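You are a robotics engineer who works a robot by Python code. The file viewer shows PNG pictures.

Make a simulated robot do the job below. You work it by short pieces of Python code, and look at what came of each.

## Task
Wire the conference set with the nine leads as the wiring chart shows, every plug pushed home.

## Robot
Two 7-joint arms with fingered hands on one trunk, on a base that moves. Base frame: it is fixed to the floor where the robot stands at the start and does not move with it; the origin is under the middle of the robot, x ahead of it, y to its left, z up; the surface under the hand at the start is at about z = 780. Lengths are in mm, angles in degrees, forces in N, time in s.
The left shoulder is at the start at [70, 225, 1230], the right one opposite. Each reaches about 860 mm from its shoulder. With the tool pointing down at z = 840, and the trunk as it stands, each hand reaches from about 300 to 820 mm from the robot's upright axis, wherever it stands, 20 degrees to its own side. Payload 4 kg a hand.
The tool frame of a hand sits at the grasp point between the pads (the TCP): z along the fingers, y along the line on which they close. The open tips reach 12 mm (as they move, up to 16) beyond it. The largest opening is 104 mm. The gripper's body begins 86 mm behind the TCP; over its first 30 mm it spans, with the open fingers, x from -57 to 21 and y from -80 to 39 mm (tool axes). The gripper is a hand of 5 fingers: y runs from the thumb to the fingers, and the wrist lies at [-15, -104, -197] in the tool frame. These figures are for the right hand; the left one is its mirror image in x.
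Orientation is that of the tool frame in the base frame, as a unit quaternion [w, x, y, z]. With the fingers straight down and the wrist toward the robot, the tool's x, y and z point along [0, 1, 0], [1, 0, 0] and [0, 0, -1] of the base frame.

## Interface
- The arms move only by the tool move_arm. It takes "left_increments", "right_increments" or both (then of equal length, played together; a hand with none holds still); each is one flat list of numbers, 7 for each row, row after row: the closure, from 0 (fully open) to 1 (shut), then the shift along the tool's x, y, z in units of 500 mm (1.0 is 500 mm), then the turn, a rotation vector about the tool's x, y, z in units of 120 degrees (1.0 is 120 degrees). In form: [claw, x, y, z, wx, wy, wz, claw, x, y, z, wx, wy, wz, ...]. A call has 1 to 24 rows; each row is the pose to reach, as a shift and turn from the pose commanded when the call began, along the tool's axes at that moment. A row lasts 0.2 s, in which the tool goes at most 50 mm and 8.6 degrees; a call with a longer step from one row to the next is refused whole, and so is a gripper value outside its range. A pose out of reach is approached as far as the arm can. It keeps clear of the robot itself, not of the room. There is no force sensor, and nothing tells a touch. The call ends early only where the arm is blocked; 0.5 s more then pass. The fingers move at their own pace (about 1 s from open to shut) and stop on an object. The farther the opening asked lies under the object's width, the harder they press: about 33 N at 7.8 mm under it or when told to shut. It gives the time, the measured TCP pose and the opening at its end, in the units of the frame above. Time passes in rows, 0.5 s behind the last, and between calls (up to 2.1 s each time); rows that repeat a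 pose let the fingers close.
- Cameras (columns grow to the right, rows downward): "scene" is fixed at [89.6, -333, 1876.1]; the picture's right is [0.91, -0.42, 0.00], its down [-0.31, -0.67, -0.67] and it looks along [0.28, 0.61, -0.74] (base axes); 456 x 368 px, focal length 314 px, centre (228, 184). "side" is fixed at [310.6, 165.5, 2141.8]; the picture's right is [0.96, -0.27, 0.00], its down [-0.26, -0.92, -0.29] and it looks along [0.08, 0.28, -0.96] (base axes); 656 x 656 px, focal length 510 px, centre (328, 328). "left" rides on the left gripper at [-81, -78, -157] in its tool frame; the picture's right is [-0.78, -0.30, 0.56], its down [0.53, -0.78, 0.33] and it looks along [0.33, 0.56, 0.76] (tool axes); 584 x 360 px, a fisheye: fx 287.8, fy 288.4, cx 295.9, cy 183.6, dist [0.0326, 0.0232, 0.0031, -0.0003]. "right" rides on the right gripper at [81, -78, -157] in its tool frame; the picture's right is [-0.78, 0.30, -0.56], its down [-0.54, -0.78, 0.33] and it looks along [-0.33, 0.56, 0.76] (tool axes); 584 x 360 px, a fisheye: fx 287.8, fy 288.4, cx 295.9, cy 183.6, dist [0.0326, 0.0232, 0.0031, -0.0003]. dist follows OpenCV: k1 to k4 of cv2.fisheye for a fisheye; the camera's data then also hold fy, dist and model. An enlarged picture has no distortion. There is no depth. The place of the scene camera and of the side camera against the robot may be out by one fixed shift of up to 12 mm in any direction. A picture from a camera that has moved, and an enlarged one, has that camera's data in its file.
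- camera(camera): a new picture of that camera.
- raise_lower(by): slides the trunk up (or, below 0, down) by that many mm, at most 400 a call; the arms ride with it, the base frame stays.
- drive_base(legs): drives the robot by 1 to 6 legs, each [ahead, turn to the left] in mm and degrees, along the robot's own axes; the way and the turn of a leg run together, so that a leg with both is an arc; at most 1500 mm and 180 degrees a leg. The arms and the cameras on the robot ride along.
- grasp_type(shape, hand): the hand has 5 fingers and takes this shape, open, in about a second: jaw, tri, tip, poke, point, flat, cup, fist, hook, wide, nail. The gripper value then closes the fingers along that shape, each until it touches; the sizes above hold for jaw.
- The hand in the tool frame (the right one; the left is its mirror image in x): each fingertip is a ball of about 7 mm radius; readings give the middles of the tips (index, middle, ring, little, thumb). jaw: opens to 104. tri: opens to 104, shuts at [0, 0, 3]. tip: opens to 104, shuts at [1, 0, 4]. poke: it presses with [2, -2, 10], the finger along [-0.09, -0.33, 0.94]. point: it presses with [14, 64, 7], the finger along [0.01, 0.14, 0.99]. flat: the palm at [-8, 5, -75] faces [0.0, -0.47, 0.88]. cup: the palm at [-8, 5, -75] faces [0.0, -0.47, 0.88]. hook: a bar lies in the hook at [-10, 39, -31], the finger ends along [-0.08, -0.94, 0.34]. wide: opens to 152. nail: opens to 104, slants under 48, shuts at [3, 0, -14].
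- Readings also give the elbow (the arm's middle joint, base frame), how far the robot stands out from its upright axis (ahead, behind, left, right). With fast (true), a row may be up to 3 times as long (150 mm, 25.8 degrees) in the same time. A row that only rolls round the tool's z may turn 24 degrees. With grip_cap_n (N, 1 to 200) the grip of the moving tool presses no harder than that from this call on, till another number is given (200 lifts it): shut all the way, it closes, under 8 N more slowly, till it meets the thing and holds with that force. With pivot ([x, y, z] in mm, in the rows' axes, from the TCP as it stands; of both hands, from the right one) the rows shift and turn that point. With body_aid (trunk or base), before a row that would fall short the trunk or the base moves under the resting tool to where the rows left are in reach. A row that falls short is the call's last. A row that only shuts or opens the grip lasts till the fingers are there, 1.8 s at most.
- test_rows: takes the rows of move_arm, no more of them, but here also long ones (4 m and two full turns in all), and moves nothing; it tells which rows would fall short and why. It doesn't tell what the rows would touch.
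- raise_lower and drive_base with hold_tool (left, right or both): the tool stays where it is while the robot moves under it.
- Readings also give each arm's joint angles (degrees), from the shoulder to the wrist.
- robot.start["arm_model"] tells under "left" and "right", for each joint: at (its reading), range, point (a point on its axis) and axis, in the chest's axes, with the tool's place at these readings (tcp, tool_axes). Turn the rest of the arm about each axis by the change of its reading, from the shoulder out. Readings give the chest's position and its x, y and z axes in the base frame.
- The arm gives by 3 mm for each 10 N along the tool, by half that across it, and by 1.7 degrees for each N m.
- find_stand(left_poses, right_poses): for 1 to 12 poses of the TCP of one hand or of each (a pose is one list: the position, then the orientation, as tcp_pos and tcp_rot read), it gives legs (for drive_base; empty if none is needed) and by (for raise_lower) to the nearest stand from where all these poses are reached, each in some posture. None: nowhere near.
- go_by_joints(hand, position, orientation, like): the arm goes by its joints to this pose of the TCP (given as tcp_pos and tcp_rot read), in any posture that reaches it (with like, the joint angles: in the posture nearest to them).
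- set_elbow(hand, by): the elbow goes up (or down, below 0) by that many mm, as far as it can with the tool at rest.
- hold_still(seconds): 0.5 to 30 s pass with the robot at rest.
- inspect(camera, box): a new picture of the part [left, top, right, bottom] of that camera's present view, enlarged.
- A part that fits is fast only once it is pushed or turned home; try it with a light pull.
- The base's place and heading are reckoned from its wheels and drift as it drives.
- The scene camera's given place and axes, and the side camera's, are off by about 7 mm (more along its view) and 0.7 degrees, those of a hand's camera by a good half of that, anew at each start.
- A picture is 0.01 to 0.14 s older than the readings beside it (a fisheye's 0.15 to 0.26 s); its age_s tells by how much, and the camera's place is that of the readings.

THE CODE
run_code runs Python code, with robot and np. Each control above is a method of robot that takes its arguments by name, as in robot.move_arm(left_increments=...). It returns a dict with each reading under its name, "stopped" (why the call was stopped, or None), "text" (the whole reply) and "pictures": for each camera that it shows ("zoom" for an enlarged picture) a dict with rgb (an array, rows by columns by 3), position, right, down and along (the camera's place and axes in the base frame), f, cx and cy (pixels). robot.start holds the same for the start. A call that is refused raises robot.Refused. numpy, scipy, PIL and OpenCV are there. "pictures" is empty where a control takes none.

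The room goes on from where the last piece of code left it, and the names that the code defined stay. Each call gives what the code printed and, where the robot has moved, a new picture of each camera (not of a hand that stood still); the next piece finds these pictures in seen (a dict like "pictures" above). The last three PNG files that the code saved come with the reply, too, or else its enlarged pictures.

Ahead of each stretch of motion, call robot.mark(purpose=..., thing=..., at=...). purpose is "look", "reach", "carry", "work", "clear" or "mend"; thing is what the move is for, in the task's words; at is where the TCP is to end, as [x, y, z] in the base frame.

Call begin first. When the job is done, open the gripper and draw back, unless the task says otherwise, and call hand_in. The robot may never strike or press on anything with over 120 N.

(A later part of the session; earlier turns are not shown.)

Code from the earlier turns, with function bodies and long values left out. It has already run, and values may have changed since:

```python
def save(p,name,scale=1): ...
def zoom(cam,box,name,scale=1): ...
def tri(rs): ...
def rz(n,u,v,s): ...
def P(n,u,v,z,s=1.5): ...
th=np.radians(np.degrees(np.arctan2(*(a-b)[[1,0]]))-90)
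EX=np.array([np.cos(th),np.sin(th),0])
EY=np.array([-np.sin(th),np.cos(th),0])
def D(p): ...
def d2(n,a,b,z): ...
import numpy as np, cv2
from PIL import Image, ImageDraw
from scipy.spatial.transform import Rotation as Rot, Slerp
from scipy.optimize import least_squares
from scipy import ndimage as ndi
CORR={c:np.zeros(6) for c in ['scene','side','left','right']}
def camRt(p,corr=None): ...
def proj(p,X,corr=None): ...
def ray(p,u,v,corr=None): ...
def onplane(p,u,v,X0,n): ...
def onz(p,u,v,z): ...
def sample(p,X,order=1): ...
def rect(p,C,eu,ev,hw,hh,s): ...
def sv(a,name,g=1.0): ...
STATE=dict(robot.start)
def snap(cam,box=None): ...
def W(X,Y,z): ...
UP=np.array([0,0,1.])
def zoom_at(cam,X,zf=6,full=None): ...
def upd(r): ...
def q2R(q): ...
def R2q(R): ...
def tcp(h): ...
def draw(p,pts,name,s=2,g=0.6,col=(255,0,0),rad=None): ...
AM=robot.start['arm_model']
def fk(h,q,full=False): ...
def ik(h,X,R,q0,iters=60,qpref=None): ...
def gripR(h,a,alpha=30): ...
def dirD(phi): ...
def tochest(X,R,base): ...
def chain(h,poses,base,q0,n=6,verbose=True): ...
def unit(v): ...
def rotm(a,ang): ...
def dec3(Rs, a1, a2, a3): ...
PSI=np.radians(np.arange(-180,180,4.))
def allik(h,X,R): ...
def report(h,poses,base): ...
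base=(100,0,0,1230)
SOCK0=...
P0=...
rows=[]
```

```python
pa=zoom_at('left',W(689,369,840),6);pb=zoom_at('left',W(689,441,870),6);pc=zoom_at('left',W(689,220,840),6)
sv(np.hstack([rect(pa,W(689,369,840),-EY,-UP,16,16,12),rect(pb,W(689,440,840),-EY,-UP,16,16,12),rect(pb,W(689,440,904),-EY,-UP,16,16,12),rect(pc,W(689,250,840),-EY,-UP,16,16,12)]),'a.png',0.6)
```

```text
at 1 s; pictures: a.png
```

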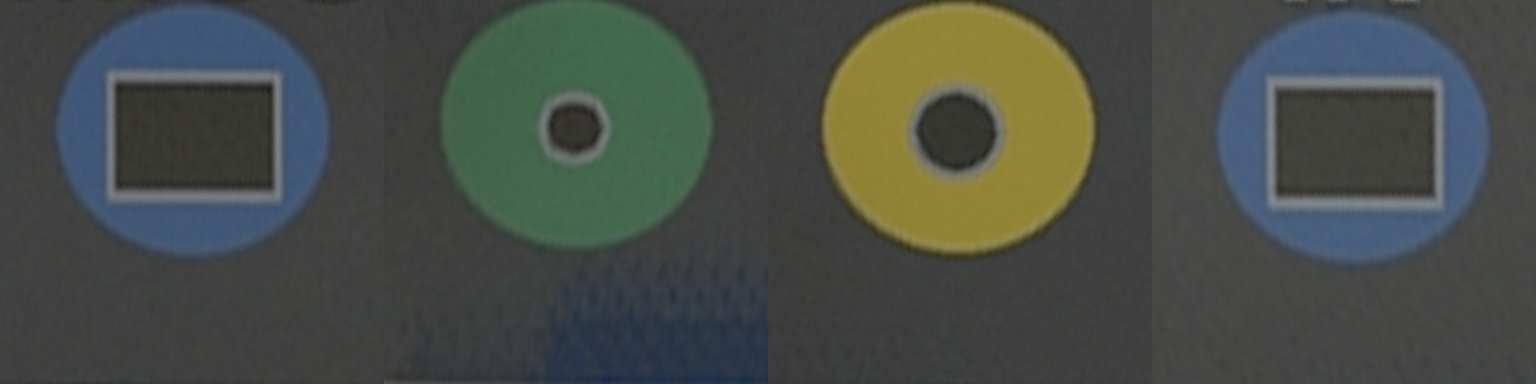

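```python
lib2=r'''
from scipy.optimize import minimize
from scipy.special import erf
RCOL={'b':(30,60,110),'g':(30,90,50),'y':(130,110,20),'r':(120,35,30)}
HOLE={'g':2.1,'y':3.2,'r':3.6}
def smasks(kind,u,v,bl=0.25,bv=None):
    S=lambda d,b=bl:0.5*(1+erf(-d/b/1.414))
    ring=S((np.hypot(u/11.15,(v+0.3)/10.4)-1)*10.8)
    if kind=='b':
        o=S(abs(u)-7.25)*S(abs(v+0.1)-5.35);i=S(abs(u)-6.5)*S(abs(v)-4.4)
    else:
        r=np.hypot(u,v);o=S(np.hypot(u,v+0.1)-HOLE[kind]-0.8);i=S(r-HOLE[kind])
    return np.stack([1-ring,ring-o,o-i,i],-1)
def findsock(p,C,kind,search=9,s=6,dbg=None):
    hw=13+search;im=rect(p,C,-EYc(),-UP,hw,hw,s)
    g=(np.arange(26*s)+0.5)/s-13;u,v=np.meshgrid(g,g)
    R,t=camRt(p);dist=np.linalg.norm(C-t);ci=abs((C-t)@EXc())/dist
    bl=max(0.2,0.45*dist/p['f']/np.sqrt(ci)*(1.6 if p['cam']=='right' else 1))
    T=(smasks(kind,u,v,bl)@np.array([(30,30,30),RCOL[kind],(100,100,100),(25,25,22)],float)).astype(np.float32)
    hp=lambda a:a-cv2.GaussianBlur(a,(0,0),2.0*s)
    c=int(1.8*s);m=cv2.matchTemplate(hp(im),hp(T)[c:-c,c:-c],cv2.TM_CCOEFF_NORMED)
    j,i=np.unravel_index(m.argmax(),m.shape);sc=m.max()
    d0=np.array([(i-c)/s-search,(j-c)/s-search])
    G=(np.arange(im.shape[0])+0.5)/s-hw;U,V=np.meshgrid(G,G)
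    sel=(np.hypot(U-d0[0],V-d0[1])<(12.3 if kind=='b' else 12.3))&(V-d0[1]>-8.5)
    Us,Vs,I=U[sel],V[sel],im[sel]
    def cost(d):
        M=smasks(kind,Us-d[0],Vs-d[1],bl);A=np.c_[M,Us-d0[0],Vs-d0[1]];co=np.linalg.lstsq(A,I,rcond=None)[0];return (I-A@co).ravel()
    f=least_squares(cost,d0,diff_step=None,x_scale=1,loss='soft_l1',f_scale=8);d=f.x
    ex=1-np.var(cost(d))/np.mean(np.var(I,0))
    X=C-EYc()*d[0]-UP*d[1]
    if dbg is not None:
        a=rect(p,X,-EYc(),-UP,14,14,5);a[70,:]=(255,0,0);a[:,70]=(255,0,0);dbg.append(a)
    return proj(p,X),X,sc,ex
def EXc(): return EX
def EYc(): return EY
def inview(p,X,m=10):
    R,t=camRt(p)
    if (X-t)@R[:,2]<20: return False
    u,v=proj(p,X);h,w=p['rgb'].shape[:2];return m<u<w-m and m<v<h-m
'''
open('lib2.py','w').write(lib2);exec(lib2)
SK={k:v[2] for k,v in SOCK0.items()};SP={k:W(689,v[0],v[1] if v[1]>890 else 840) for k,v in SOCK0.items()};SP['spk']=W(689,745,840)
OBS=[];dbg=[]
for c in P0:
    for k in SP:
        ps=[p for p in P0[c] if inview(p,SP[k],45)]
        if not ps: continue
        uv,X,sc,ex=findsock(ps[0],SP[k],SK[k],search=16,dbg=dbg)
        ok=sc>0.5 and ex>0.7
        print(c,k,D(X),'%.2f %.2f'%(sc,ex),ok)
        if ok: OBS.append((ps[0],k,uv))
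while len(dbg)%10: dbg.append(dbg[0]*0)
sv(np.vstack([np.hstack(dbg[i:i+10]) for i in range(0,len(dbg),10)]),'a.png',0.6)
```

```text
scene mics [689.  367.5 839.1] 0.77 0.89 True
scene record [689.  437.3 840.6] 0.71 0.85 True
scene cpower [689.  506.9 841.8] 0.76 0.89 True
scene cspk [689.  576.5 843.1] 0.76 0.88 True
scene rinput [689.  371.5 903.6] 0.71 0.82 True
scene rpower [689.  437.4 904.7] 0.79 0.91 True
scene srec [689.  507.  905.8] 0.81 0.91 True
scene sctl [689.  572.4 906.9] 0.81 0.91 True
scene spk [689.  740.7 822. ] 0.15 0.16 False
scene m1in [689.  250.  836.9] 0.83 0.89 True
scene m1out [689.  193.4 836. ] 0.80 0.89 True
scene m2in [689.  108.4 834.5] 0.83 0.89 True
scene m4in [ 689.  -157.   855.2] 0.17 0.20 False
scene m4out [ 689.  -235.7  828.2] 0.80 0.84 True
scene m5in [ 689.  -322.8  826.6] 0.80 0.83 True
side mics [689.  375.4 837.2] 0.71 0.82 True
side record [689.  446.  837.4] 0.59 0.75 True
side cpower [689.  516.6 837.3] 0.72 0.87 True
side cspk [689.  587.5 836.7] 0.72 0.87 True
side rinput [689.  379.6 900. ] 0.57 0.68 False
side rpower [689.  446.3 899.8] 0.73 0.87 True
side srec [689.  517.2 899.5] 0.75 0.86 True
side sctl [689.  583.9 899.1] 0.77 0.90 True
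side spk [689.  744.2 835.8] 0.69 0.85 True
side m1in [689.  257.1 837.7] 0.73 0.81 True
side m1out [689.  200.5 838.4] 0.71 0.84 True
side m2in [689.  115.6 838.8] 0.76 0.83 True
side m2out [689.  59. 839.] 0.62 0.74 True
side m3in [689.  -25.8 839.3] 0.78 0.84 True
side m3out [689.  -82.4 839.6] 0.74 0.85 True
side m4in [ 689.  -166.4  843.2] 0.23 0.64 False
side m4out [ 689.  -223.8  840.5] 0.64 0.74 True
side m5in [ 689.  -308.6  840.6] 0.80 0.87 True
side m5out [ 689.  -365.2  840.9] 0.78 0.89 True
left mics [689.  368.8 844.7] 0.89 0.94 True
left record [689.  440.1 845.2] 0.84 0.92 True
left cpower [689.  511.1 845.7] 0.90 0.96 True
left rinput [689.  373.  908.6] 0.84 0.92 True
left rpower [689.  440.2 908.9] 0.91 0.97 True
left srec [689.  511.4 909.3] 0.90 0.94 True
left m1in [689.  249.1 844. ] 0.89 0.92 True
left m1out [689.  191.6 843.8] 0.88 0.92 True
left m2in [689.  105.2 843.3] 0.89 0.92 True
left m2out [689.   47.3 842.8] 0.86 0.91 True
left m3in [689.  -39.7 842.3] 0.86 0.90 True
right m1in [689.  259.9 835.8] 0.65 0.65 False
right m1out [689.  201.7 835.7] 0.83 0.91 True
right m2in [689.  114.  834.9] 0.84 0.91 True
right m2out [689.   55.5 834.4] 0.81 0.91 True
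right m3in [689.  -32.5 833.5] 0.86 0.92 True
right m3out [689.  -91.2 832.9] 0.84 0.93 True
right m4in [ 689.  -179.3  832.1] 0.87 0.94 True
right m4out [ 689.  -238.1  831.5] 0.85 0.94 True
at 1 s; pictures: a.png
```

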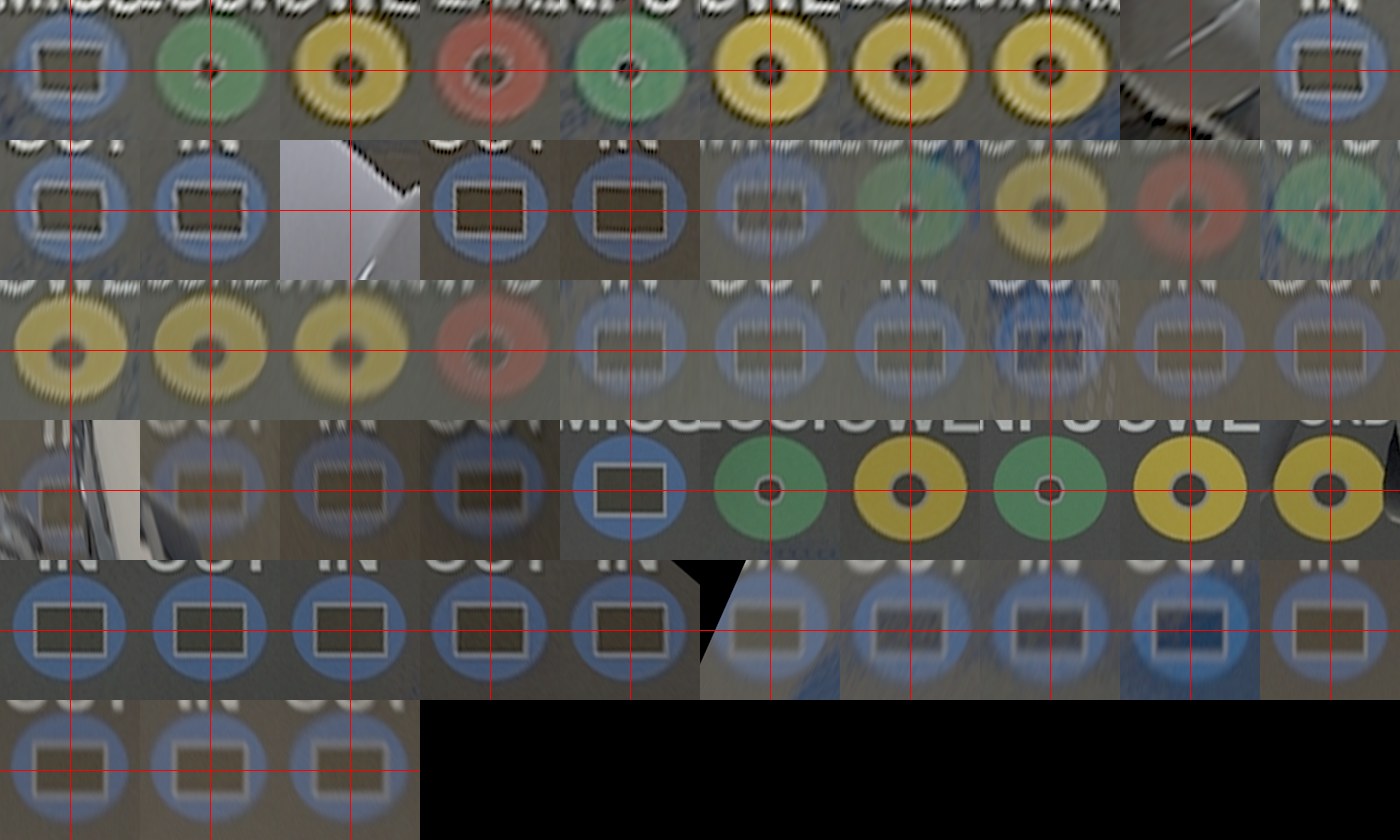

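```python
lib3=r'''
def colness(im,kind):
    im=np.asarray(im,float);r,g,b=im[...,0],im[...,1],im[...,2];s=r+g+b+25
    if kind=='b': return (b-r)/s/0.33
    if kind=='r': return (r-g)/s/0.38
    if kind=='g': return (g-r)/s/0.28
    return ((r+g)/2-b)/s/0.36
def findplug(p,C,kind,hw=40,s=5,dbg=None,thr=0.5):
    im=rect(p,C,-EY,-EX,hw,hw,s);c=cv2.GaussianBlur(colness(im,kind),(0,0),0.3*s)
    bg=np.median(c);hi=np.percentile(c,98);m=(c>bg+(hi-bg)*thr).astype(np.uint8)
    m=ndi.binary_fill_holes(m).astype(np.uint8)
    k=cv2.getStructuringElement(cv2.MORPH_ELLIPSE,(int(9*s)|1,int(9*s)|1));o=cv2.morphologyEx(m,cv2.MORPH_OPEN,k)
    n,lab,st,cen=cv2.connectedComponentsWithStats(o)
    if n<2: return None
    i=1+np.argmin(np.hypot(*(cen[1:]-hw*s).T));yy,xx=np.nonzero(lab==i)
    P2=np.c_[(xx+0.5)/s-hw,(yy+0.5)/s-hw];c2=P2.mean(0);w,V=np.linalg.eigh(np.cov(P2.T));a=V[:,1]
    yy,xx=np.nonzero(m);Q=np.c_[(xx+0.5)/s-hw,(yy+0.5)/s-hw]-c2;al=Q@a;pe=Q@V[:,0]
    if ((al>17)&(al<26)&(abs(pe)<5)).sum()>((al<-17)&(al>-26)&(abs(pe)<5)).sum(): a=-a
    X=C-EY*c2[0]-EX*c2[1];phi=np.degrees(np.arctan2(-a[0],-a[1]))
    if dbg is not None:
        d=im.copy();cs,_=cv2.findContours((lab==i).astype(np.uint8),cv2.RETR_EXTERNAL,cv2.CHAIN_APPROX_NONE);cv2.drawContours(d,cs,-1,(255,0,255),1)
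        cv2.line(d,tuple(((c2+hw)*s).astype(int).tolist()),tuple(((c2+a*35+hw)*s).astype(int).tolist()),(255,255,255),1);dbg.append(cv2.resize(d,(240,240),interpolation=cv2.INTER_AREA))
    return proj(p,X),X,phi,np.sqrt(12*w[::-1])
def sheet(dbg,name,n=6,g=0.6):
    dbg=list(dbg)
    n=min(n,len(dbg))
    while len(dbg)%n: dbg.append(dbg[0]*0)
    sv(np.vstack([np.hstack(dbg[i:i+n]) for i in range(0,len(dbg),n)]),name,g)
'''
open('lib3.py','w').write(lib3);exec(lib3)
PL0={'b1L':(603,665),'b1R':(586,285),'b2L':(655,440),'b2R':(657,55),'b3L':(432,640),'b3R':(423,268),'b4L':(376,18),'b4R':(373,-360),'y1L':(480,416),'y1R':(463,-8),'y2L':(382,570),'y2R':(382,147),'rL':(596,193),'rR':(434,-199),'gL':(317,489),'gR':(307,67)}
vis={'side':['b1L','b1R','b2L','b2R','b3R','b4L','y1L','y1R','y2R','rL','rR','gL','gR'],'scene':['b1L','b1R','b2L','b2R','b3L','b3R','b4L','y1L','y1R','y2L','y2R','rL','rR','gR'],'left':['b1R','b2L','b2R','b3R','y1L','y1R','y2R','rL'],'right':['b2R','rL','y1R']}
POBS=[];dbg=[]
for c in vis:
    for k in vis[c]:
        C=W(*PL0[k],786);p=zoom_at(c,C);f=findplug(p,C,k[0],dbg=dbg)
        if f is None: print(c,k,None);continue
        print(c,k,D(f[1]),'%.1f'%f[2],f[3]);POBS.append((p,k,f[0]))
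sheet(dbg,'a.png',8)
```

```text
side b1L [602.3 667.  786. ] 85.5 [30.  14.9]
side b1R [582.6 288.6 786. ] -92.4 [26.1 15. ]
side b2L [654.5 438.2 786. ] 88.9 [28.3 15.7]
side b2R [654.9  58.1 786. ] -89.7 [26.7 15.8]
side b3R [422.8 270.3 786. ] -90.2 [26.  14.6]
side b4L [374.6  14.5 786. ] 89.7 [27.2 14.7]
side y1L [477.1 412.1 786. ] 88.0 [29.  12.2]
side y1R [461.9  -7.6 786. ] -91.6 [27.5 12.2]
side y2R [381.9 149.2 786. ] -90.2 [26.7 12. ]
side rL [592.8 188.9 786. ] 68.1 [23.9 12. ]
side rR [ 433.6 -198.3  786. ] -111.8 [28.2 12.1]
side gL [315.  485.2 786. ] 88.8 [28.7 12. ]
side gR [304.5  65.7 786. ] -91.2 [27.1 12. ]
scene b1L [600.1 654.7 786. ] 79.3 [34.9 17.1]
scene b1R [575.4 277.4 786. ] -98.1 [27.  18.1]
scene b2L [649.4 424.5 786. ] 80.7 [33.1 18.5]
scene b2R [644.7  44.  786. ] -94.5 [27.1 19.3]
scene b3L [425.7 640.8 786. ] 83.8 [34.7 16.2]
scene b3R [414.5 262.7 786. ] -94.2 [26.6 16.6]
scene b4L [362.1   4.8 786. ] 85.7 [29.3 15.9]
scene y1L [470.7 402.1 786. ] 84.9 [34.1 13.2]
scene y1R [449.3 -18.4 786. ] -93.7 [28.  13.2]
scene y2L [380.  560.6 786. ] 87.0 [34.4 12.8]
scene y2R [371.  141.2 786. ] -92.0 [28.1 12.7]
scene rL [584.8 177.3 786. ] 65.6 [32.7 12.5]
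scene rR [ 418.3 -210.6  786. ] -113.5 [27.4 12.6]
scene gR [291.6  58.6 786. ] -92.4 [27.9 12.3]
left b1R [578.9 285.4 786. ] -90.3 [27.6 18.4]
left b2L [651.9 435.6 786. ] 85.8 [27.8 20. ]
left b2R [649.9  54.5 786. ] -81.2 [32.7 19. ]
left b3R [419.4 268.1 786. ] -89.9 [28.1 14.6]
left y1L [474.4 410.8 786. ] 87.5 [27.8 12.6]
left y1R [456.1 -10.  786. ] -89.9 [34.7 12.8]
left y2R [377.2 147.  786. ] -90.2 [31.5 12.3]
left rL [589.  186.7 786. ] 68.1 [27.9 13.9]
right b2R [649.5  52.3 786. ] -90.5 [26.7 16.8]
right rL [588.9 184.7 786. ] 67.8 [31.3 11.9]
right y1R [457.  -13.6 786. ] -91.9 [27. 12.]
at 1 s; pictures: a.png
```

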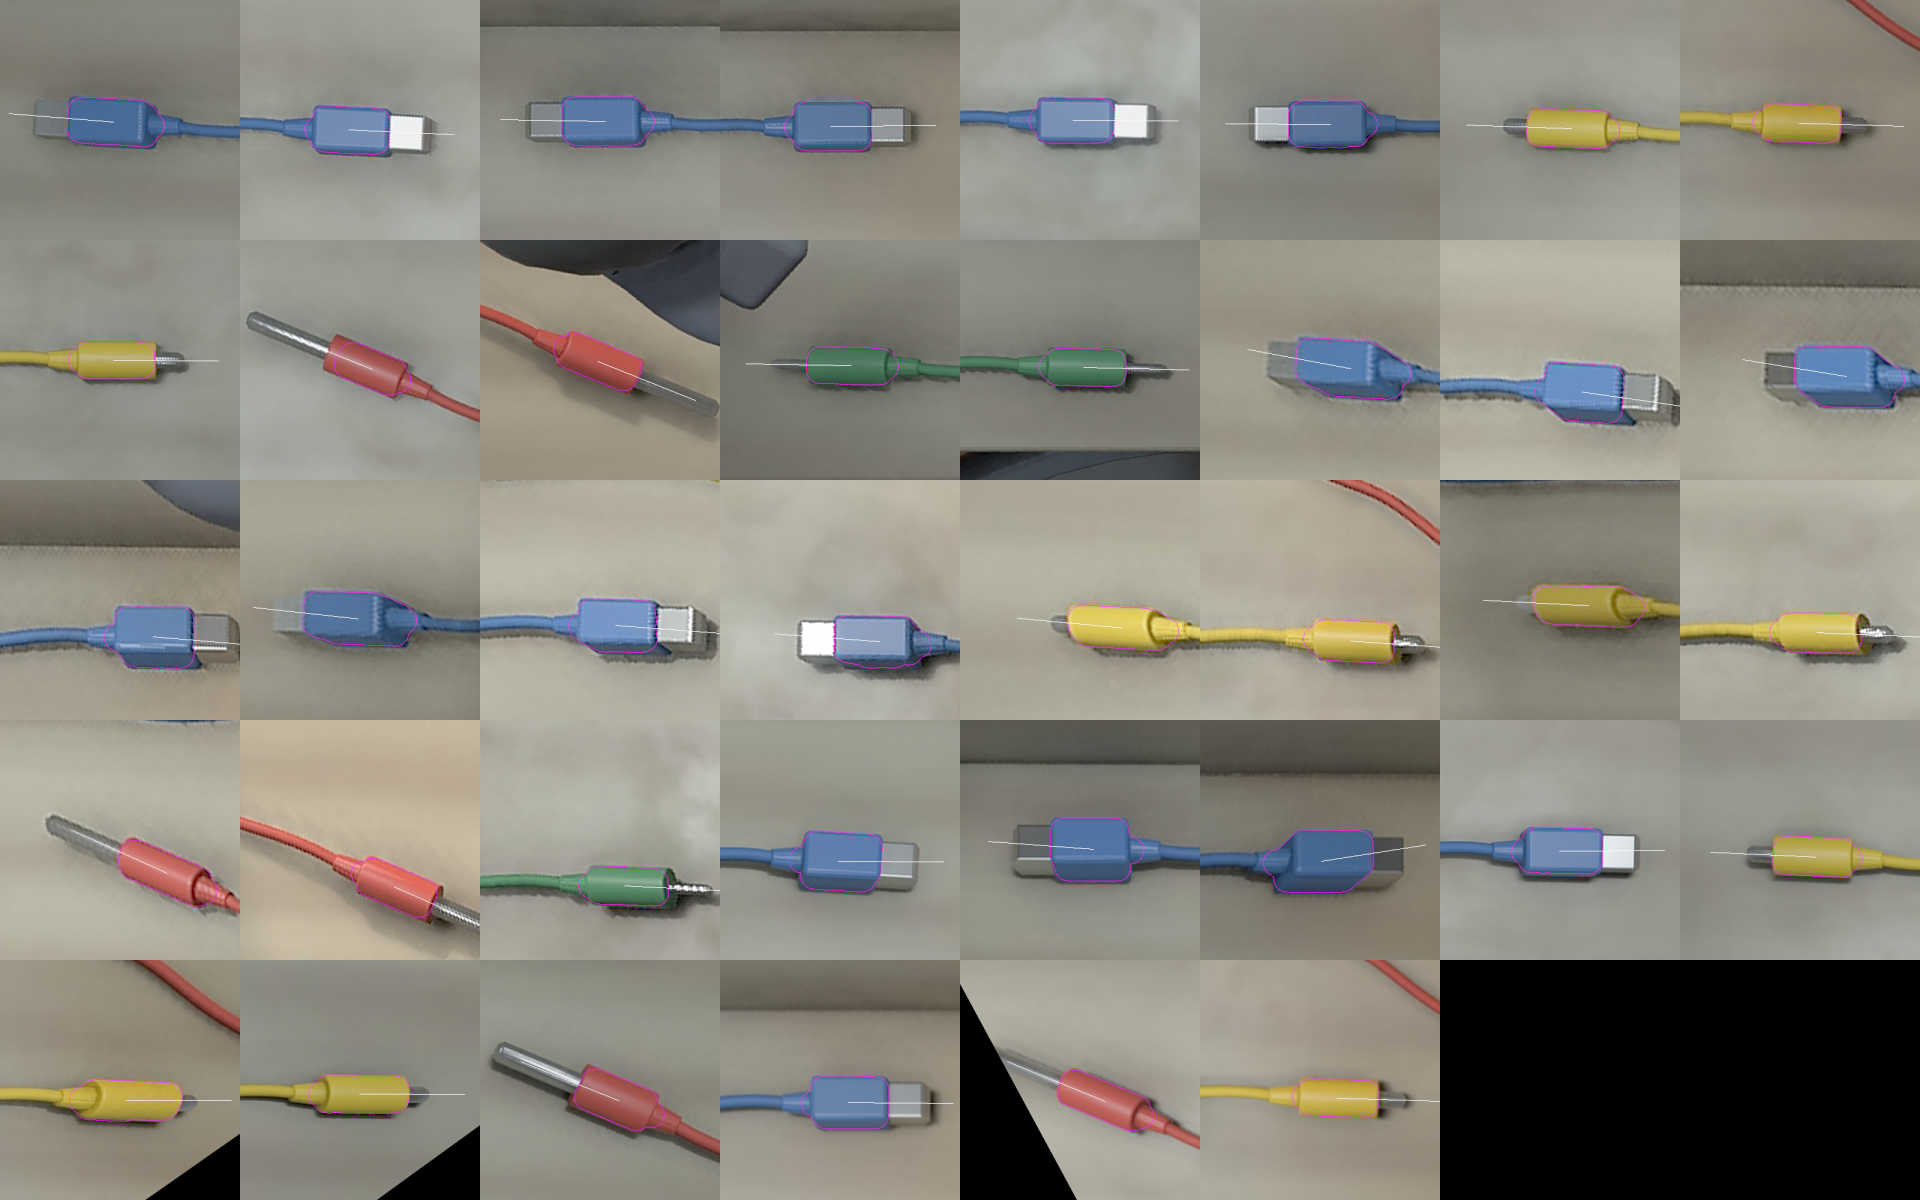

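```python
lib4=r'''
CAMS=['scene','side','left','right']
def sockpos(g):
    th_,X0,z0,z1,ym,pm,gm,yc,pc,yu,pu,gu,ys,zd,sl,sx=g
    ex=np.array([np.cos(np.radians(th_)),np.sin(np.radians(th_)),0]);ey=np.cross(UP,ex);d={}
    for i in range(5): d['m%din'%(i+1)]=(ym-pm*i,z0);d['m%dout'%(i+1)]=(ym-pm*i-gm,z0)
    for i,k in enumerate(['mics','record','cpower','cspk']): d[k]=(yc+pc*i,z0)
    d['rinput']=(yu,z1);d['rpower']=(yu+gu,z1);d['srec']=(yu+pu,z1);d['sctl']=(yu+pu+gu,z1);d['spk']=(ys,z0)
    return {k:X0*ex+v[0]*ey+UP*(v[1]+sl*v[0]/1000) for k,v in d.items()},ex,ey
'''
exec(lib4)
G=np.array([13.05,687,840,903,251,141,56.5,369,70.5,373,137,66.5,740,780,0,0.])
def ba0():
    global G,EX,EY,th,SP
    names=sorted({k for _,k,_ in POBS})
    x0=np.r_[G,np.concatenate([CORR[c] for c in CAMS]),np.concatenate([W(*PL0[k],0)[:2] for k in names])]
    def res(x,split=False):
        g=x[:16];co={c:x[16+6*i:22+6*i] for i,c in enumerate(CAMS)};pl=x[40:].reshape(-1,2);S,_,_=sockpos(g);r=[];r2=[]
        for p,k,uv in OBS: r+=list((proj(p,S[k],co[p['cam']])-uv)*np.linalg.norm(S[k]-p['position'])/p['f']/0.2)
        for p,k,uv in POBS:
            X=np.r_[pl[names.index(k)],g[13]+6];r2+=list((proj(p,X,co[p['cam']])-uv)*np.linalg.norm(X-p['position'])/p['f']/0.8)
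        pr=[g[14]/0.1,g[15],(g[13]-780)/5]
        for c in CAMS: pr+=list(co[c]/([8,8,10,.5,.5,.5] if c in('scene','side') else [2.5,2.5,3,.3,.3,.3]))
        return (np.array(r),np.array(r2),np.array(pr)) if split else np.r_[r,r2,pr]
    f=least_squares(res,x0);x=f.x;G=x[:16]
    for i,c in enumerate(CAMS): CORR[c]=x[16+6*i:22+6*i];print(c,np.round(CORR[c],2).tolist())
    SP,EX,EY=sockpos(G);th=np.radians(G[0]);a,b,c=res(x,True);print(np.round(G,2).tolist(),a.std()*.2,abs(a).max()*.2,b.std()*.8)
    print('sd',np.sqrt(np.diag(np.linalg.inv(f.jac.T@f.jac)))[:14])
    for k,v in zip(names,x[40:].reshape(-1,2)): PL0[k]=tuple(D(np.r_[v,0])[:2])
ba0();print({k:np.round(v,0).tolist() for k,v in PL0.items()})
```

```text
scene [6.7, 11.26, 7.0, 0.66, -0.39, -0.49]
side [1.71, 4.93, -11.2, 0.07, -0.1, 0.45]
left [0.89, -0.45, -0.79, -0.04, -0.03, 0.07]
right [-1.34, -1.63, -2.7, -0.24, 0.39, 0.03]
[12.68, 681.66, 850.01, 912.95, 254.81, 141.18, 56.48, 372.7, 70.5, 376.75, 137.02, 66.45, 740.28, 777.42, -0.0, -0.0] 0.038535253072387206 0.10605329630631144 0.3612116155380123
sd [0.2 2.6 2.8 2.5 2.2 0.7 0.3 2.5 0.4 2.4 0.7 0.4 3.8 3. ]
{'b1L': [598.0, 671.0], 'b1R': [578.0, 289.0], 'b2L': [650.0, 440.0], 'b2R': [650.0, 57.0], 'b3L': [423.0, 652.0], 'b3R': [417.0, 270.0], 'b4L': [368.0, 12.0], 'b4R': [373, -360], 'y1L': [472.0, 413.0], 'y1R': [456.0, -10.0], 'y2L': [378.0, 570.0], 'y2R': [375.0, 148.0], 'rL': [589.0, 189.0], 'rR': [427.0, -202.0], 'gL': [308.0, 488.0], 'gR': [297.0, 64.0]}
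at 1 s; pictures: none, as the robot has not moved
```

```python
def rng(ps):
    ps=np.sort(ps)
    if not len(ps): return '-'
    cut=np.nonzero(np.diff(ps)>5)[0];a=np.r_[0,cut+1];b=np.r_[cut,len(ps)-1]
    return ','.join('%d..%d'%(ps[i],ps[j]) for i,j in zip(a,b))
def report(h,poses,base,al=30):
    for nm,(X,Y,z,phi) in poses.items():
        Q,ps,el,L=allik(h,*tochest(W(X,Y,z),gripR(h,dirD(phi),al),base))
        ok=(ps>-30)&(ps<150)&(Q[:,1]<95)
        print('%-7s L=%d  N: %-18s F: %s'%(nm,L,rng(ps[ok&(Q[:,5]<0)]),rng(ps[ok&(Q[:,5]>0)])))
def sk(n): d=D(SP[n]);return (d[0]-17,d[1],d[2],0)
def pk(n,phi=None): return (*PL0[n],786,phi if phi is not None else (90 if n[-1]=='L' else -90))
LP={n:pk(n) for n in ['b1R','b2R','b3R','y1R','y2R','gR','b1L','b2L','b3L','y1L','y2L','gL']};LP['rR']=pk('rR',-112);LP['rL']=pk('rL',68)
LP.update({'t600_490':(598,490,786,90),'t620_350':(620,350,786,90),'t620_220':(620,220,786,90),'t480_300':(480,300,786,110)})
LP.update({n:sk(n) for n in ['spk','cspk','sctl','mics','m1in','m1out','m2in','m2out','m3in','m3out','m4in']})
RP={'b4L':pk('b4L'),'b4R':pk('b4R'),'rL':pk('rL',68),'t620_220':(620,220,786,90),'t480_300':(480,300,786,110)};RP.update({n:sk(n) for n in ['m1out','m2out','m3in','m3out','m4in','m4out','m5in']})
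base=(130,-30,-25,1230);print('left');report('left',LP,base);print('right');report('right',RP,base)
```

```text
left
b1R     L=422  N: -28..100           F: -28..72,96..100
b2R     L=381  N: -20..132           F: -20..-16,12..72,124..132
b3R     L=368  N: 8..88              F: 8..88
y1R     L=290  N: -28..116           F: 24..116
y2R     L=304  N: 92..92             F: 92..92
gR      L=298  N: -                  F: -
b1L     L=650  N: -                  F: -
b2L     L=574  N: -28..-8,84..144    F: -28..-8,84..144
b3L     L=541  N: -28..72            F: -28..32,72..116
y1L     L=431  N: -28..-12,92..136   F: -28..-12,92..136
y2L     L=463  N: -28..48,59..59,92..100 F: -28..32,76..100
gL      L=384  N: -28..36,84..92     F: -28..36,80..92
rR      L=356  N: -28..116           F: -
rL      L=463  N: 88..132            F: 88..132
t600_490 L=552  N: -28..0,80..144     F: -28..0,80..144
t620_350 L=527  N: -28..-28,92..140   F: -28..-28,92..140
t620_220 L=519  N: 88..136            F: 88..136
t480_300 L=440  N: 84..132            F: 84..132
spk     L=599  N: -28..119           F: 28..119
cspk    L=479  N: -28..96            F: 76..96
sctl    L=451  N: -28..84            F: 56..84
mics    L=364  N: -28..108           F: -28..16,124..128
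m1in    L=342  N: -24..88,116..119   F: -24..36,96..119
m1out   L=345  N: -24..52,68..76,104..124 F: -24..36,84..124
m2in    L=367  N: -24..16,92..128    F: -24..16,92..128
m2out   L=392  N: -24..4,96..132     F: -24..4,96..132
m3in    L=439  N: -20..-4,96..136    F: -20..-4,96..136
m3out   L=477  N: -16..-8,96..140    F: -16..-8,96..140
m4in    L=539  N: 92..140            F: 92..140
right
b4L     L=364  N: -28..108           F: -
b4R     L=472  N: 88..132            F: 88..132
rL      L=594  N: -                  F: -
t620_220 L=625  N: -                  F: -
t480_300 L=601  N: -                  F: -
m1out   L=758  N: -                  F: -
m2out   L=659  N: -                  F: -
m3in    L=608  N: -                  F: -
m3out   L=578  N: -                  F: -
m4in    L=541  N: 8..92              F: 8..28,72..124
m4out   L=523  N: -4..96             F: -4..28,72..140
m5in    L=507  N: -12..104           F: -12..28,76..140
at 1 s; pictures: none, as the robot has not moved
```

```python
CMD={h:tcp(h) for h in('left','right')}
def torows(h,poses,claws):
    t0,R0=CMD[h];out=[]
    for (t,R),c in zip(poses,claws):
        out+=[float(c)]+list(R0.T@(t-t0)/500)+list(np.degrees(Rot.from_matrix(R0.T@R).as_rotvec())/120)
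    return [float(x) for x in out]
def virt(X,R,base):
    x,r=tochest(X,R,base);return x+np.array(STATE['chest position']),r
def trial(h,seq,base):
    poses=[virt(W(*s[:3]),gripR(h,dirD(s[3]),30),base) for s in seq]
    r=robot.test_rows(**{h+'_increments':torows(h,poses,[0.5]*len(poses))});print(h,r['text']);return r
base=(130,-30,-25,1230)
r=trial('left',[(500,400,950,-100),pk('b2R'),(600,80,880,-45),sk('m2in'),(600,200,900,20),(630,400,880,80),pk('b2L'),(600,300,880,45),sk('m1out')],base);print(r.keys())
r=trial('left',[(500,400,950,-100),pk('b3R'),(550,260,880,-45),sk('m1in'),(500,400,900,20),(430,600,880,80),pk('b3L'),(550,500,880,45),sk('mics')],base)
r=trial('right',[(450,0,950,80),pk('b4L'),(550,-100,880,45),sk('m4out'),(500,-300,900,-20),(400,-360,880,-80),pk('b4R'),(550,-320,880,-45),sk('m5in')],base)
```

```text
left every row is in reach
left fingertips at the last pose, as now bent (base frame): [[366.0, 487.0, 847.0], [364.0, 418.0, 881.0], [350.0, 406.0, 880.0], [339.0, 399.0, 880.0], [414.0, 380.0, 848.0]]
dict_keys(['stopped', 'text', 'every row is in reach', 'left fingertips at the last pose, as now bent (base frame)', 'pictures'])
left left hand would fall short: row 6, 7 (row 6: joint 1, 7 at its end (1 is at the shoulder); short by 8.0 mm and 9.0 degrees; another posture of the arm reaches the last pose; with body_aid the robot looks for a place from which the rows are in reach)
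left fingertips at the last pose, as now bent (base frame): [[293.0, 645.0, 847.0], [291.0, 576.0, 881.0], [276.0, 565.0, 880.0], [266.0, 557.0, 880.0], [341.0, 538.0, 848.0]]
right right hand would fall short: row 2, 3 (row 2: the arm would meet the robot's body; short by 124.0 mm and 7.0 degrees; another posture of the arm reaches the last pose; with body_aid the robot looks for a place from which the rows are in reach)
right fingertips at the last pose, as now bent (base frame): [[633.0, -77.0, 849.0], [620.0, -84.0, 840.0], [605.0, -91.0, 835.0], [584.0, -99.0, 844.0], [579.0, 27.0, 847.0]]
at 1 s; pictures: scene, side
```

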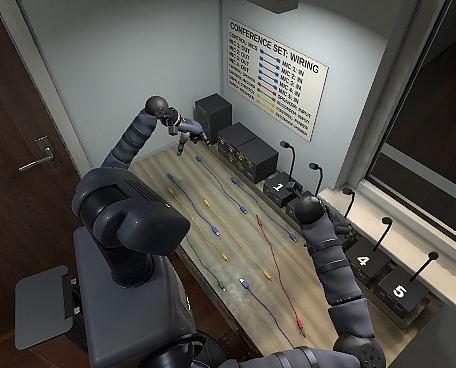

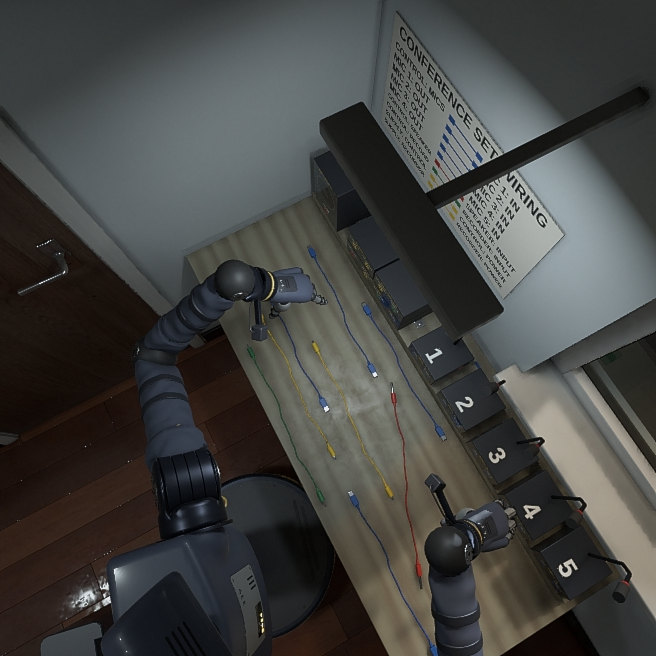

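```python
t,R=tcp('left')
H1=zoom_at('scene',t+R@[0,-10,-60]);H2=zoom_at('side',t+R@[0,-10,-60]);
def grid(p,t,R,x,name,s=2,g=0.55):
    im=Image.fromarray((255*(np.asarray(p['rgb'])/255.)**g).astype(np.uint8));im=im.resize((int(im.width*s),int(im.height*s)),Image.LANCZOS);im.save(name)
grid(H1,t,R,0,'a.png',2);grid(H2,t,R,0,'b.png',1.5)
sv(rect(H1,t+R@[-6,-30,-80],R[:,1],R[:,2],130,110,4),'c.png',0.55)
```

```text
at 1 s; pictures: a.png, b.png, c.png
```

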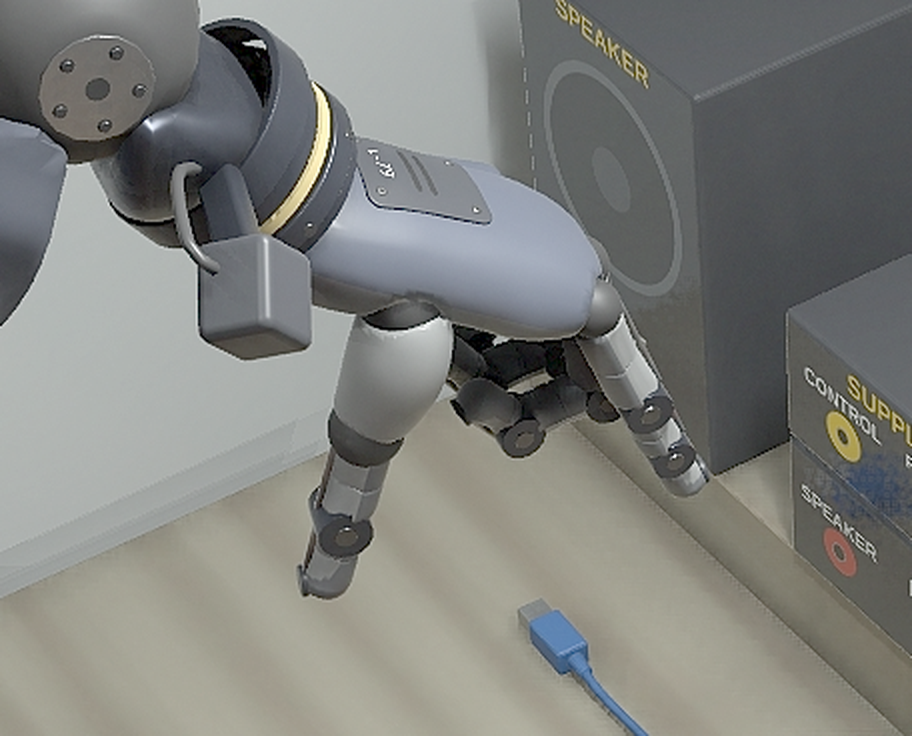

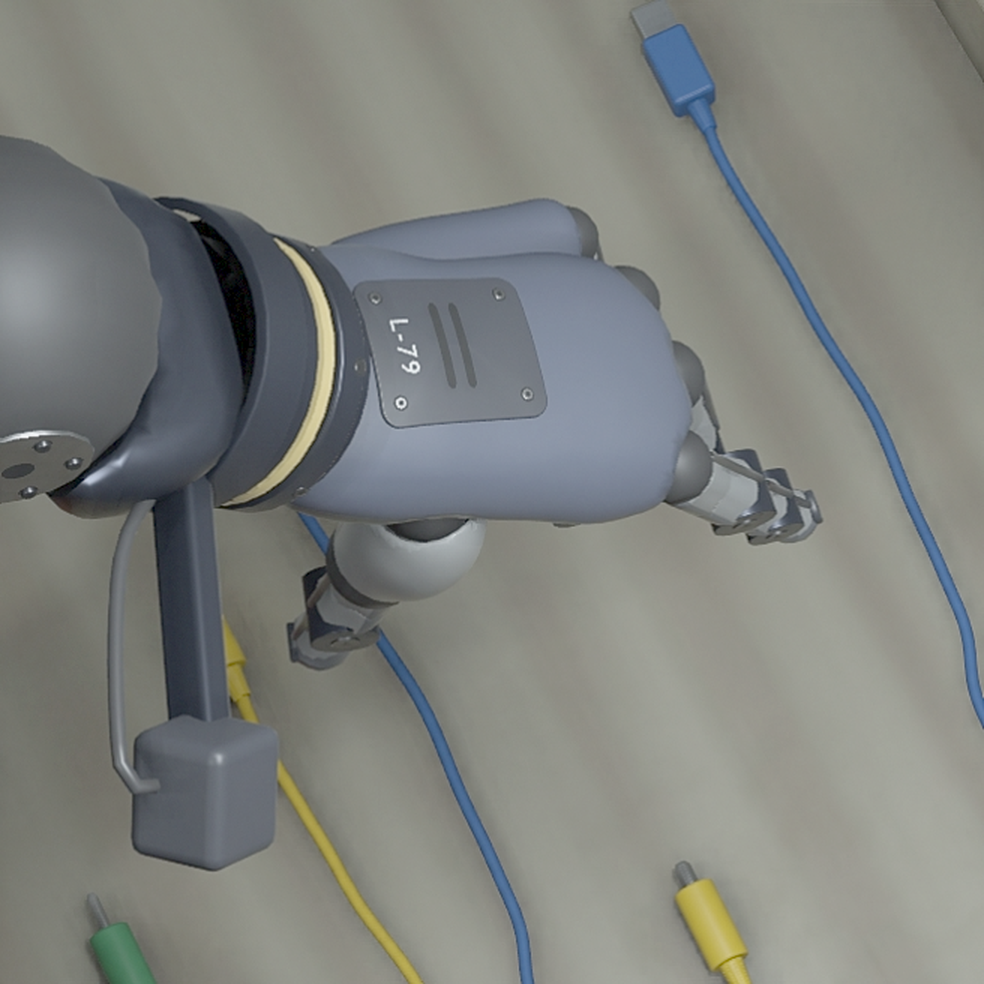

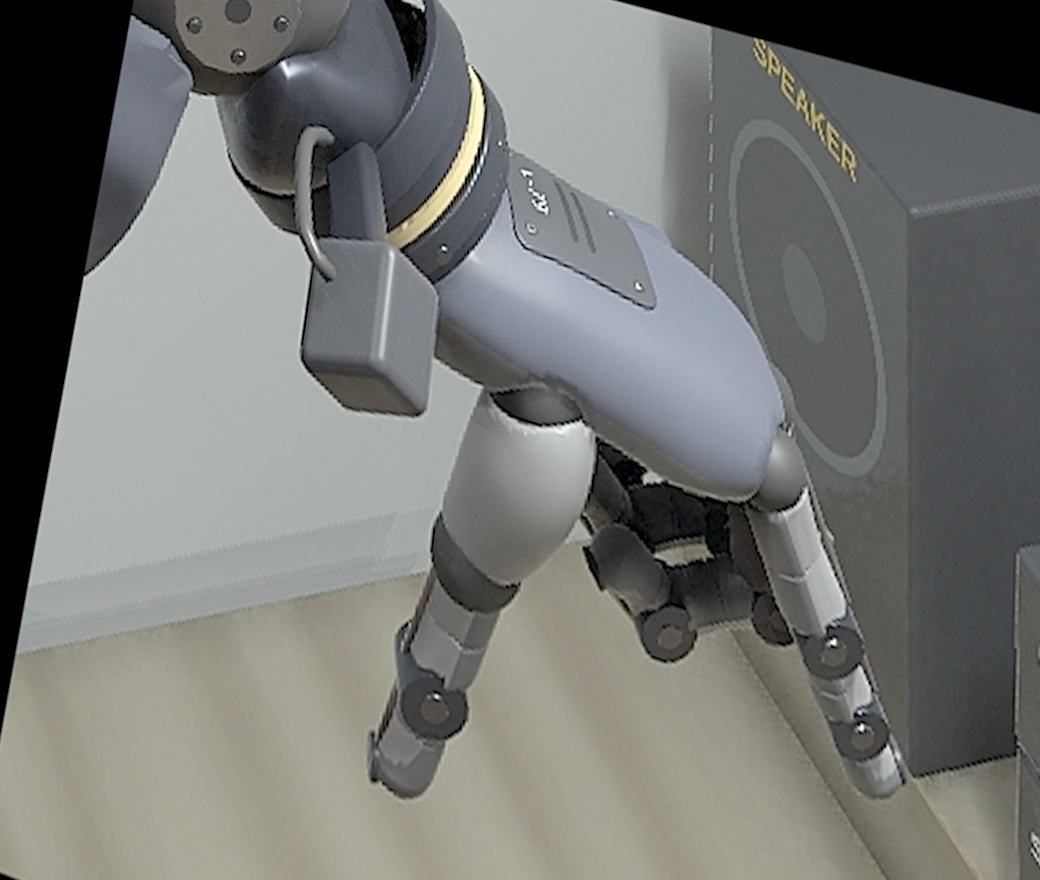

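```python
hp={'idxMCP':((596,309),(684,468)),'idxPIPdisc':((651,412),(752,522)),'idxDIPdisc':((675,460),(786,532)),'idxtip':((684,474),(792,520)),'thumbtip':((325,575),(319,644)),'thumbIPdisc':((346,538),(350,637)),'thumbbulb':((396,368),(407,535)),'cam':((254,298),(206,793)),'screwTL':((380,193),(401,403)),'screwR':((476,210),(527,394)),'screw3':((451,163),(499,295))}
for k,(a,b) in hp.items():
    X,e=tri([ray(H1,a[0]/2,a[1]/2),ray(H2,b[0]/1.5,b[1]/1.5)]);print(k,R.T@(X-t),e)
def onx(p,u,v,x): return R.T@(onplane(p,u,v,t+R@[x,0,0],R[:,0])-t)
print('mid PIP disc',onx(H1,301,202.5,3),'mid DIP disc',onx(H1,261,219,3))
for n,(u,v) in {'midMCP':(674,371),'ringMCP':(630,297),'litMCP':(568,232)}.items(): print(n,R.T@(onz(H2,u/1.5,v/1.5,t[2]+70)-t))
```

```text
idxMCP [-11.7  32.2 -76.7] [0.7, 0.7]
idxPIPdisc [-13.7  46.7 -34.4] [0.8, 0.8]
idxDIPdisc [-9.6 55.4 -9.2] [1.2, 1.2]
idxtip [-3.3 59.5  2.7] [0.4, 0.4]
thumbtip [ -2.4 -58.9   2.7] [0.0, 0.0]
thumbIPdisc [ -8.4 -51.5 -14.4] [0.6, 0.6]
thumbbulb [ -9.2 -30.9 -73.5] [0.6, 0.6]
cam [ -86.   -84.4 -169.8] [0.3, 0.3]
screwTL [   1.2  -25.6 -127. ] [0.3, 0.3]
screwR [   1.1    1.8 -113. ] [0.1, 0.1]
screw3 [  24.9    2.2 -113.6] [0.3, 0.3]
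mid PIP disc [  3.   35.9 -28.3] mid DIP disc [  3.    9.4 -24.1]
midMCP [ 14.   37.4 -70. ]
ringMCP [ 34.4  32.4 -70. ]
litMCP [ 54.   22.9 -70. ]
at 1 s; pictures: none, as the robot has not moved
```

```python
lib5=r'''
CLAW={'left':0.0,'right':0.0}
def rang(A,B): return np.degrees(Rot.from_matrix(A.T@B).magnitude())
def dense(h,wps,smooth):
    P=[CMD[h][0]]+[np.asarray(w[0],float) for w in wps];Rs=[CMD[h][1]]+[w[1] for w in wps];C=[CLAW[h]]
    for w in wps: C.append(w[2] if len(w)>2 and w[2] is not None else C[-1])
    V=[w[3] if len(w)>3 else 42 for w in wps]
    T=np.r_[0,np.cumsum([max(np.linalg.norm(P[i+1]-P[i])/V[i],rang(Rs[i],Rs[i+1])/7.6,0.05) for i in range(len(wps))])]
    q=Rot.from_matrix(Rs).as_quat()
    for i in range(1,len(q)):
        if q[i]@q[i-1]<0:q[i]*=-1
    n=int(T[-1]*20)+2;s=np.linspace(0,T[-1],n)
    qq=Slerp(T,Rot.from_quat(q))(s).as_quat()
    for i in range(1,n):
        if qq[i]@qq[i-1]<0: qq[i]*=-1
    A=np.c_[np.array([np.interp(s,T,np.array(P)[:,k]) for k in range(3)]).T,qq,np.interp(s,T,C)]
    k=int(smooth*20)
    if k>1:
        A=np.vstack([np.repeat(A[:1],k-1,0),A,np.repeat(A[-1:],k-1,0)]);cs=np.vstack([np.zeros(8),np.cumsum(A,0)]);A=(cs[k:]-cs[:-k])/k
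    return A,len(A)/20
def plan(left=None,right=None,smooth=1.5,nmin=1):
    d={h:dense(h,w,smooth) for h,w in(('left',left),('right',right)) if w}
    n=max(nmin,int(np.ceil(max(v[1] for v in d.values())-0.15)));out={}
    for h,(A,_) in d.items():
        s=np.linspace(0,len(A)-1,n+1)[1:];B=np.array([np.interp(s,np.arange(len(A)),A[:,k]) for k in range(8)]).T
        out[h]=([(b[:3],Rot.from_quat(b[3:7]).as_matrix()) for b in B],np.clip(B[:,7],0,1))
    return out
def test(pl):
    kw={}
    for h,(ps,cs) in pl.items():
        idx=np.unique(np.linspace(0,len(ps)-1,min(24,len(ps))).round().astype(int))
        kw[h+'_increments']=torows(h,[ps[i] for i in idx],[cs[i] for i in idx])
    r=robot.test_rows(**kw);tx=r['text'].split('\n');ok='every row is in reach' in r['text']
    if not ok: print([x for x in tx if 'fingertips' not in x])
    return ok
def show(hs=('left','right')):
    for h in hs:
        t,R=tcp(h);print(h,'tcp',D(t),'off cmd',np.round(D(t-CMD[h][0]),2).tolist(),'%.2f deg'%rang(R,CMD[h][1]),'w',STATE[h+'_gripper_width'],'q',np.round(STATE[h+'_joint angles']).astype(int).tolist(),'elb',D(np.array(STATE[h+'_elbow'])).astype(int),'chest z',STATE['chest position'][2],'t',STATE['clock'])
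def go(pl,check=True,**kw):
    if check and not test(pl): print('NOT MOVED');return False
    n=len(next(iter(pl.values()))[0]);parts=np.array_split(np.arange(n),int(np.ceil(n/24)))
    for ix in parts:
        k={h+'_increments':torows(h,[ps[i] for i in ix],[cs[i] for i in ix]) for h,(ps,cs) in pl.items()}
        r=upd(robot.move_arm(**k,**kw));LAST[0]=r
        for h,(ps,cs) in pl.items(): CMD[h]=ps[ix[-1]];CLAW[h]=float(cs[ix[-1]])
        if r.get('stopped'):
            print(r['text'])
            for h in pl: CMD[h]=tcp(h)
            show(pl);return False
    show(pl);return True
LAST=[None]
def mark(purpose,thing,at): robot.mark(purpose=purpose,thing=thing,at=[float(round(x,1)) for x in at])
def cl(w): return 1-w/104.
'''
open('lib5.py','w').write(lib5);exec(lib5)
FWD=np.array([110.,0,0])
Lh=(W(595,70,905)-FWD,gripR('left',dirD(-90),30),cl(42))
Rh=(W(600,-260,865)-FWD,gripR('right',dirD(115),45),cl(30))
pl=plan(left=[Lh],right=[Rh]);print(len(pl['left'][0]),test(pl))
print(D(tcp('left')[0]),D(tcp('right')[0]))
```

```text
['right hand would fall short: row 9, 10, 11 (row 9: joint 7 at its end (1 is at the shoulder); short by 13.0 mm and 3.0 degrees; another posture of the arm reaches the last pose; with body_aid the robot looks for a place from which the rows are in reach)']
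11 False
[ 449.4  437.1 1093.7] [ 555.3 -101.6 1072.5]
at 1 s; pictures: scene, side
```

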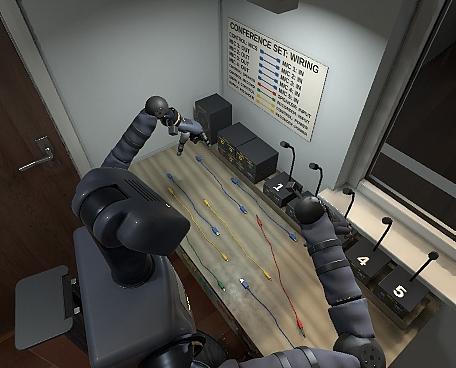

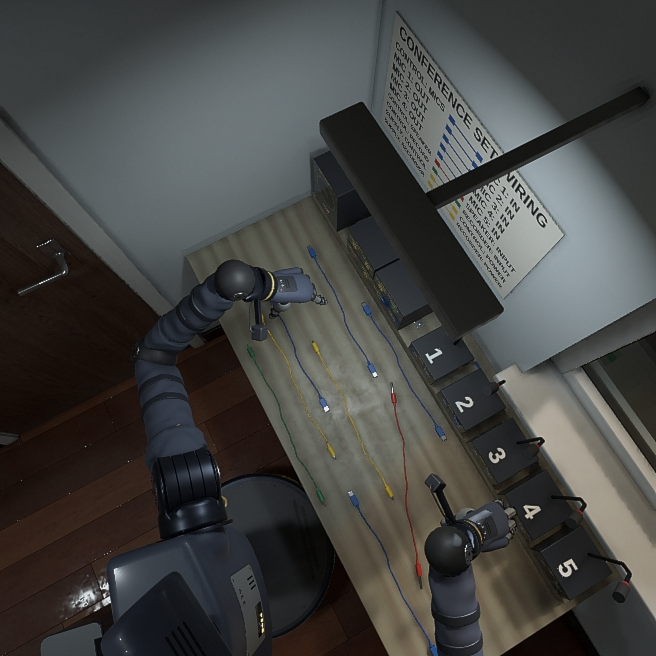

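```python
def chestT(): return np.array(STATE['chest position'],float),np.array(STATE['chest axes'],float).T
def sols(h,X,R):
    c,A=chestT();return allik(h,A.T@(X-c),A.T@R)
def bodypts(h,q):
    c,A=chestT();x,r,pts,_=fk(h,q,True);s=1 if h=='right' else -1
    return np.array([D(c+A@v) for v in [x,x+r@[0,40,-40],x+r@[s*86,-84,-170],pts[5],pts[3]]])
def sweep(h,q0,q1,n=11):
    for s in np.linspace(0,1,n): print(bodypts(h,np.array(q0)*(1-s)+np.array(q1)*s).astype(int).tolist())
Q,ps,el,L=sols('right',*Rh[:2])
for q,p_ in zip(Q,ps):
    if p_%16==12 and q[1]<90: print(p_,q.astype(int))
```

```text
-132.0 [ 89 -16 138  74 111  88  89]
-36.0 [  35  -14   38   74 -156  111  141]
-20.0 [  30   -6   24   74 -141  106  150]
-4.0 [  27    2   11   74 -127   99  157]
28.0 [  28   20  -14   74 -101   81  165]
44.0 [ 32  29 -29  74 -89  71 166]
76.0 [ 49  42 -65  74 -61  52 161]
92.0 [ 61  44 -86  74 -43  44 152]
108.0 [  74   43 -108   74  -21   38  140]
124.0 [  85   38 -129   74    3   37  124]
-132.0 [ 89 -16 138  74 -68 -88 -90]
-36.0 [  35  -14   38   74   23 -111  -38]
-20.0 [  30   -6   24   74   38 -106  -29]
-4.0 [ 27   2  11  74  53 -99 -22]
28.0 [ 28  20 -14  74  78 -81 -14]
44.0 [ 32  29 -29  74  90 -71 -13]
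76.0 [ 49  42 -65  74 118 -52 -18]
92.0 [ 61  44 -86  74 136 -44 -27]
108.0 [  74   43 -108   74  158  -38  -39]
at 1 s; pictures: none, as the robot has not moved
```

```python
q0=STATE['right_joint angles']
sweep('right',q0,[28,20,-14,74,78,-81,-14])
for phi,al in [(100,45),(90,45),(90,35),(80,45),(100,35)]:
    print(phi,al,test(plan(right=[(Rh[0],gripR('right',dirD(phi),al),cl(30))])))
```

```text
[[555, -101, 1071], [594, -110, 1111], [492, 0, 1241], [449, -93, 1268], [320, -363, 1187]]
[[522, -7, 1073], [569, -32, 1092], [505, -18, 1280], [466, -115, 1260], [313, -366, 1159]]
[[505, 54, 1141], [550, 22, 1128], [540, -71, 1303], [482, -141, 1247], [304, -368, 1132]]
[[531, 49, 1238], [561, 30, 1195], [582, -146, 1286], [496, -170, 1229], [293, -371, 1105]]
[[598, -24, 1305], [606, -17, 1249], [611, -215, 1224], [506, -202, 1206], [279, -372, 1080]]
[[678, -139, 1294], [665, -104, 1252], [610, -257, 1137], [514, -236, 1178], [263, -374, 1056]]
[[731, -248, 1201], [711, -197, 1192], [579, -267, 1060], [516, -272, 1145], [245, -375, 1034]]
[[731, -310, 1061], [720, -261, 1088], [534, -258, 1017], [512, -308, 1109], [225, -376, 1013]]
[[676, -311, 933], [687, -282, 980], [492, -255, 1012], [502, -344, 1070], [203, -376, 994]]
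[[588, -272, 862], [621, -267, 908], [463, -275, 1028], [485, -379, 1029], [179, -376, 977]]
[[494, -232, 861], [542, -242, 889], [443, -324, 1041], [461, -414, 988], [154, -376, 963]]
['right hand would fall short: row 8 (row 8: joint 7 at its end (1 is at the shoulder); short by 7.0 mm and 1.0 degrees; another posture of the arm reaches the last pose; with body_aid the robot looks for a place from which the rows are in reach)']
100 45 False
90 45 True
90 35 True
80 45 True
100 35 True
at 1 s; pictures: scene, side
```

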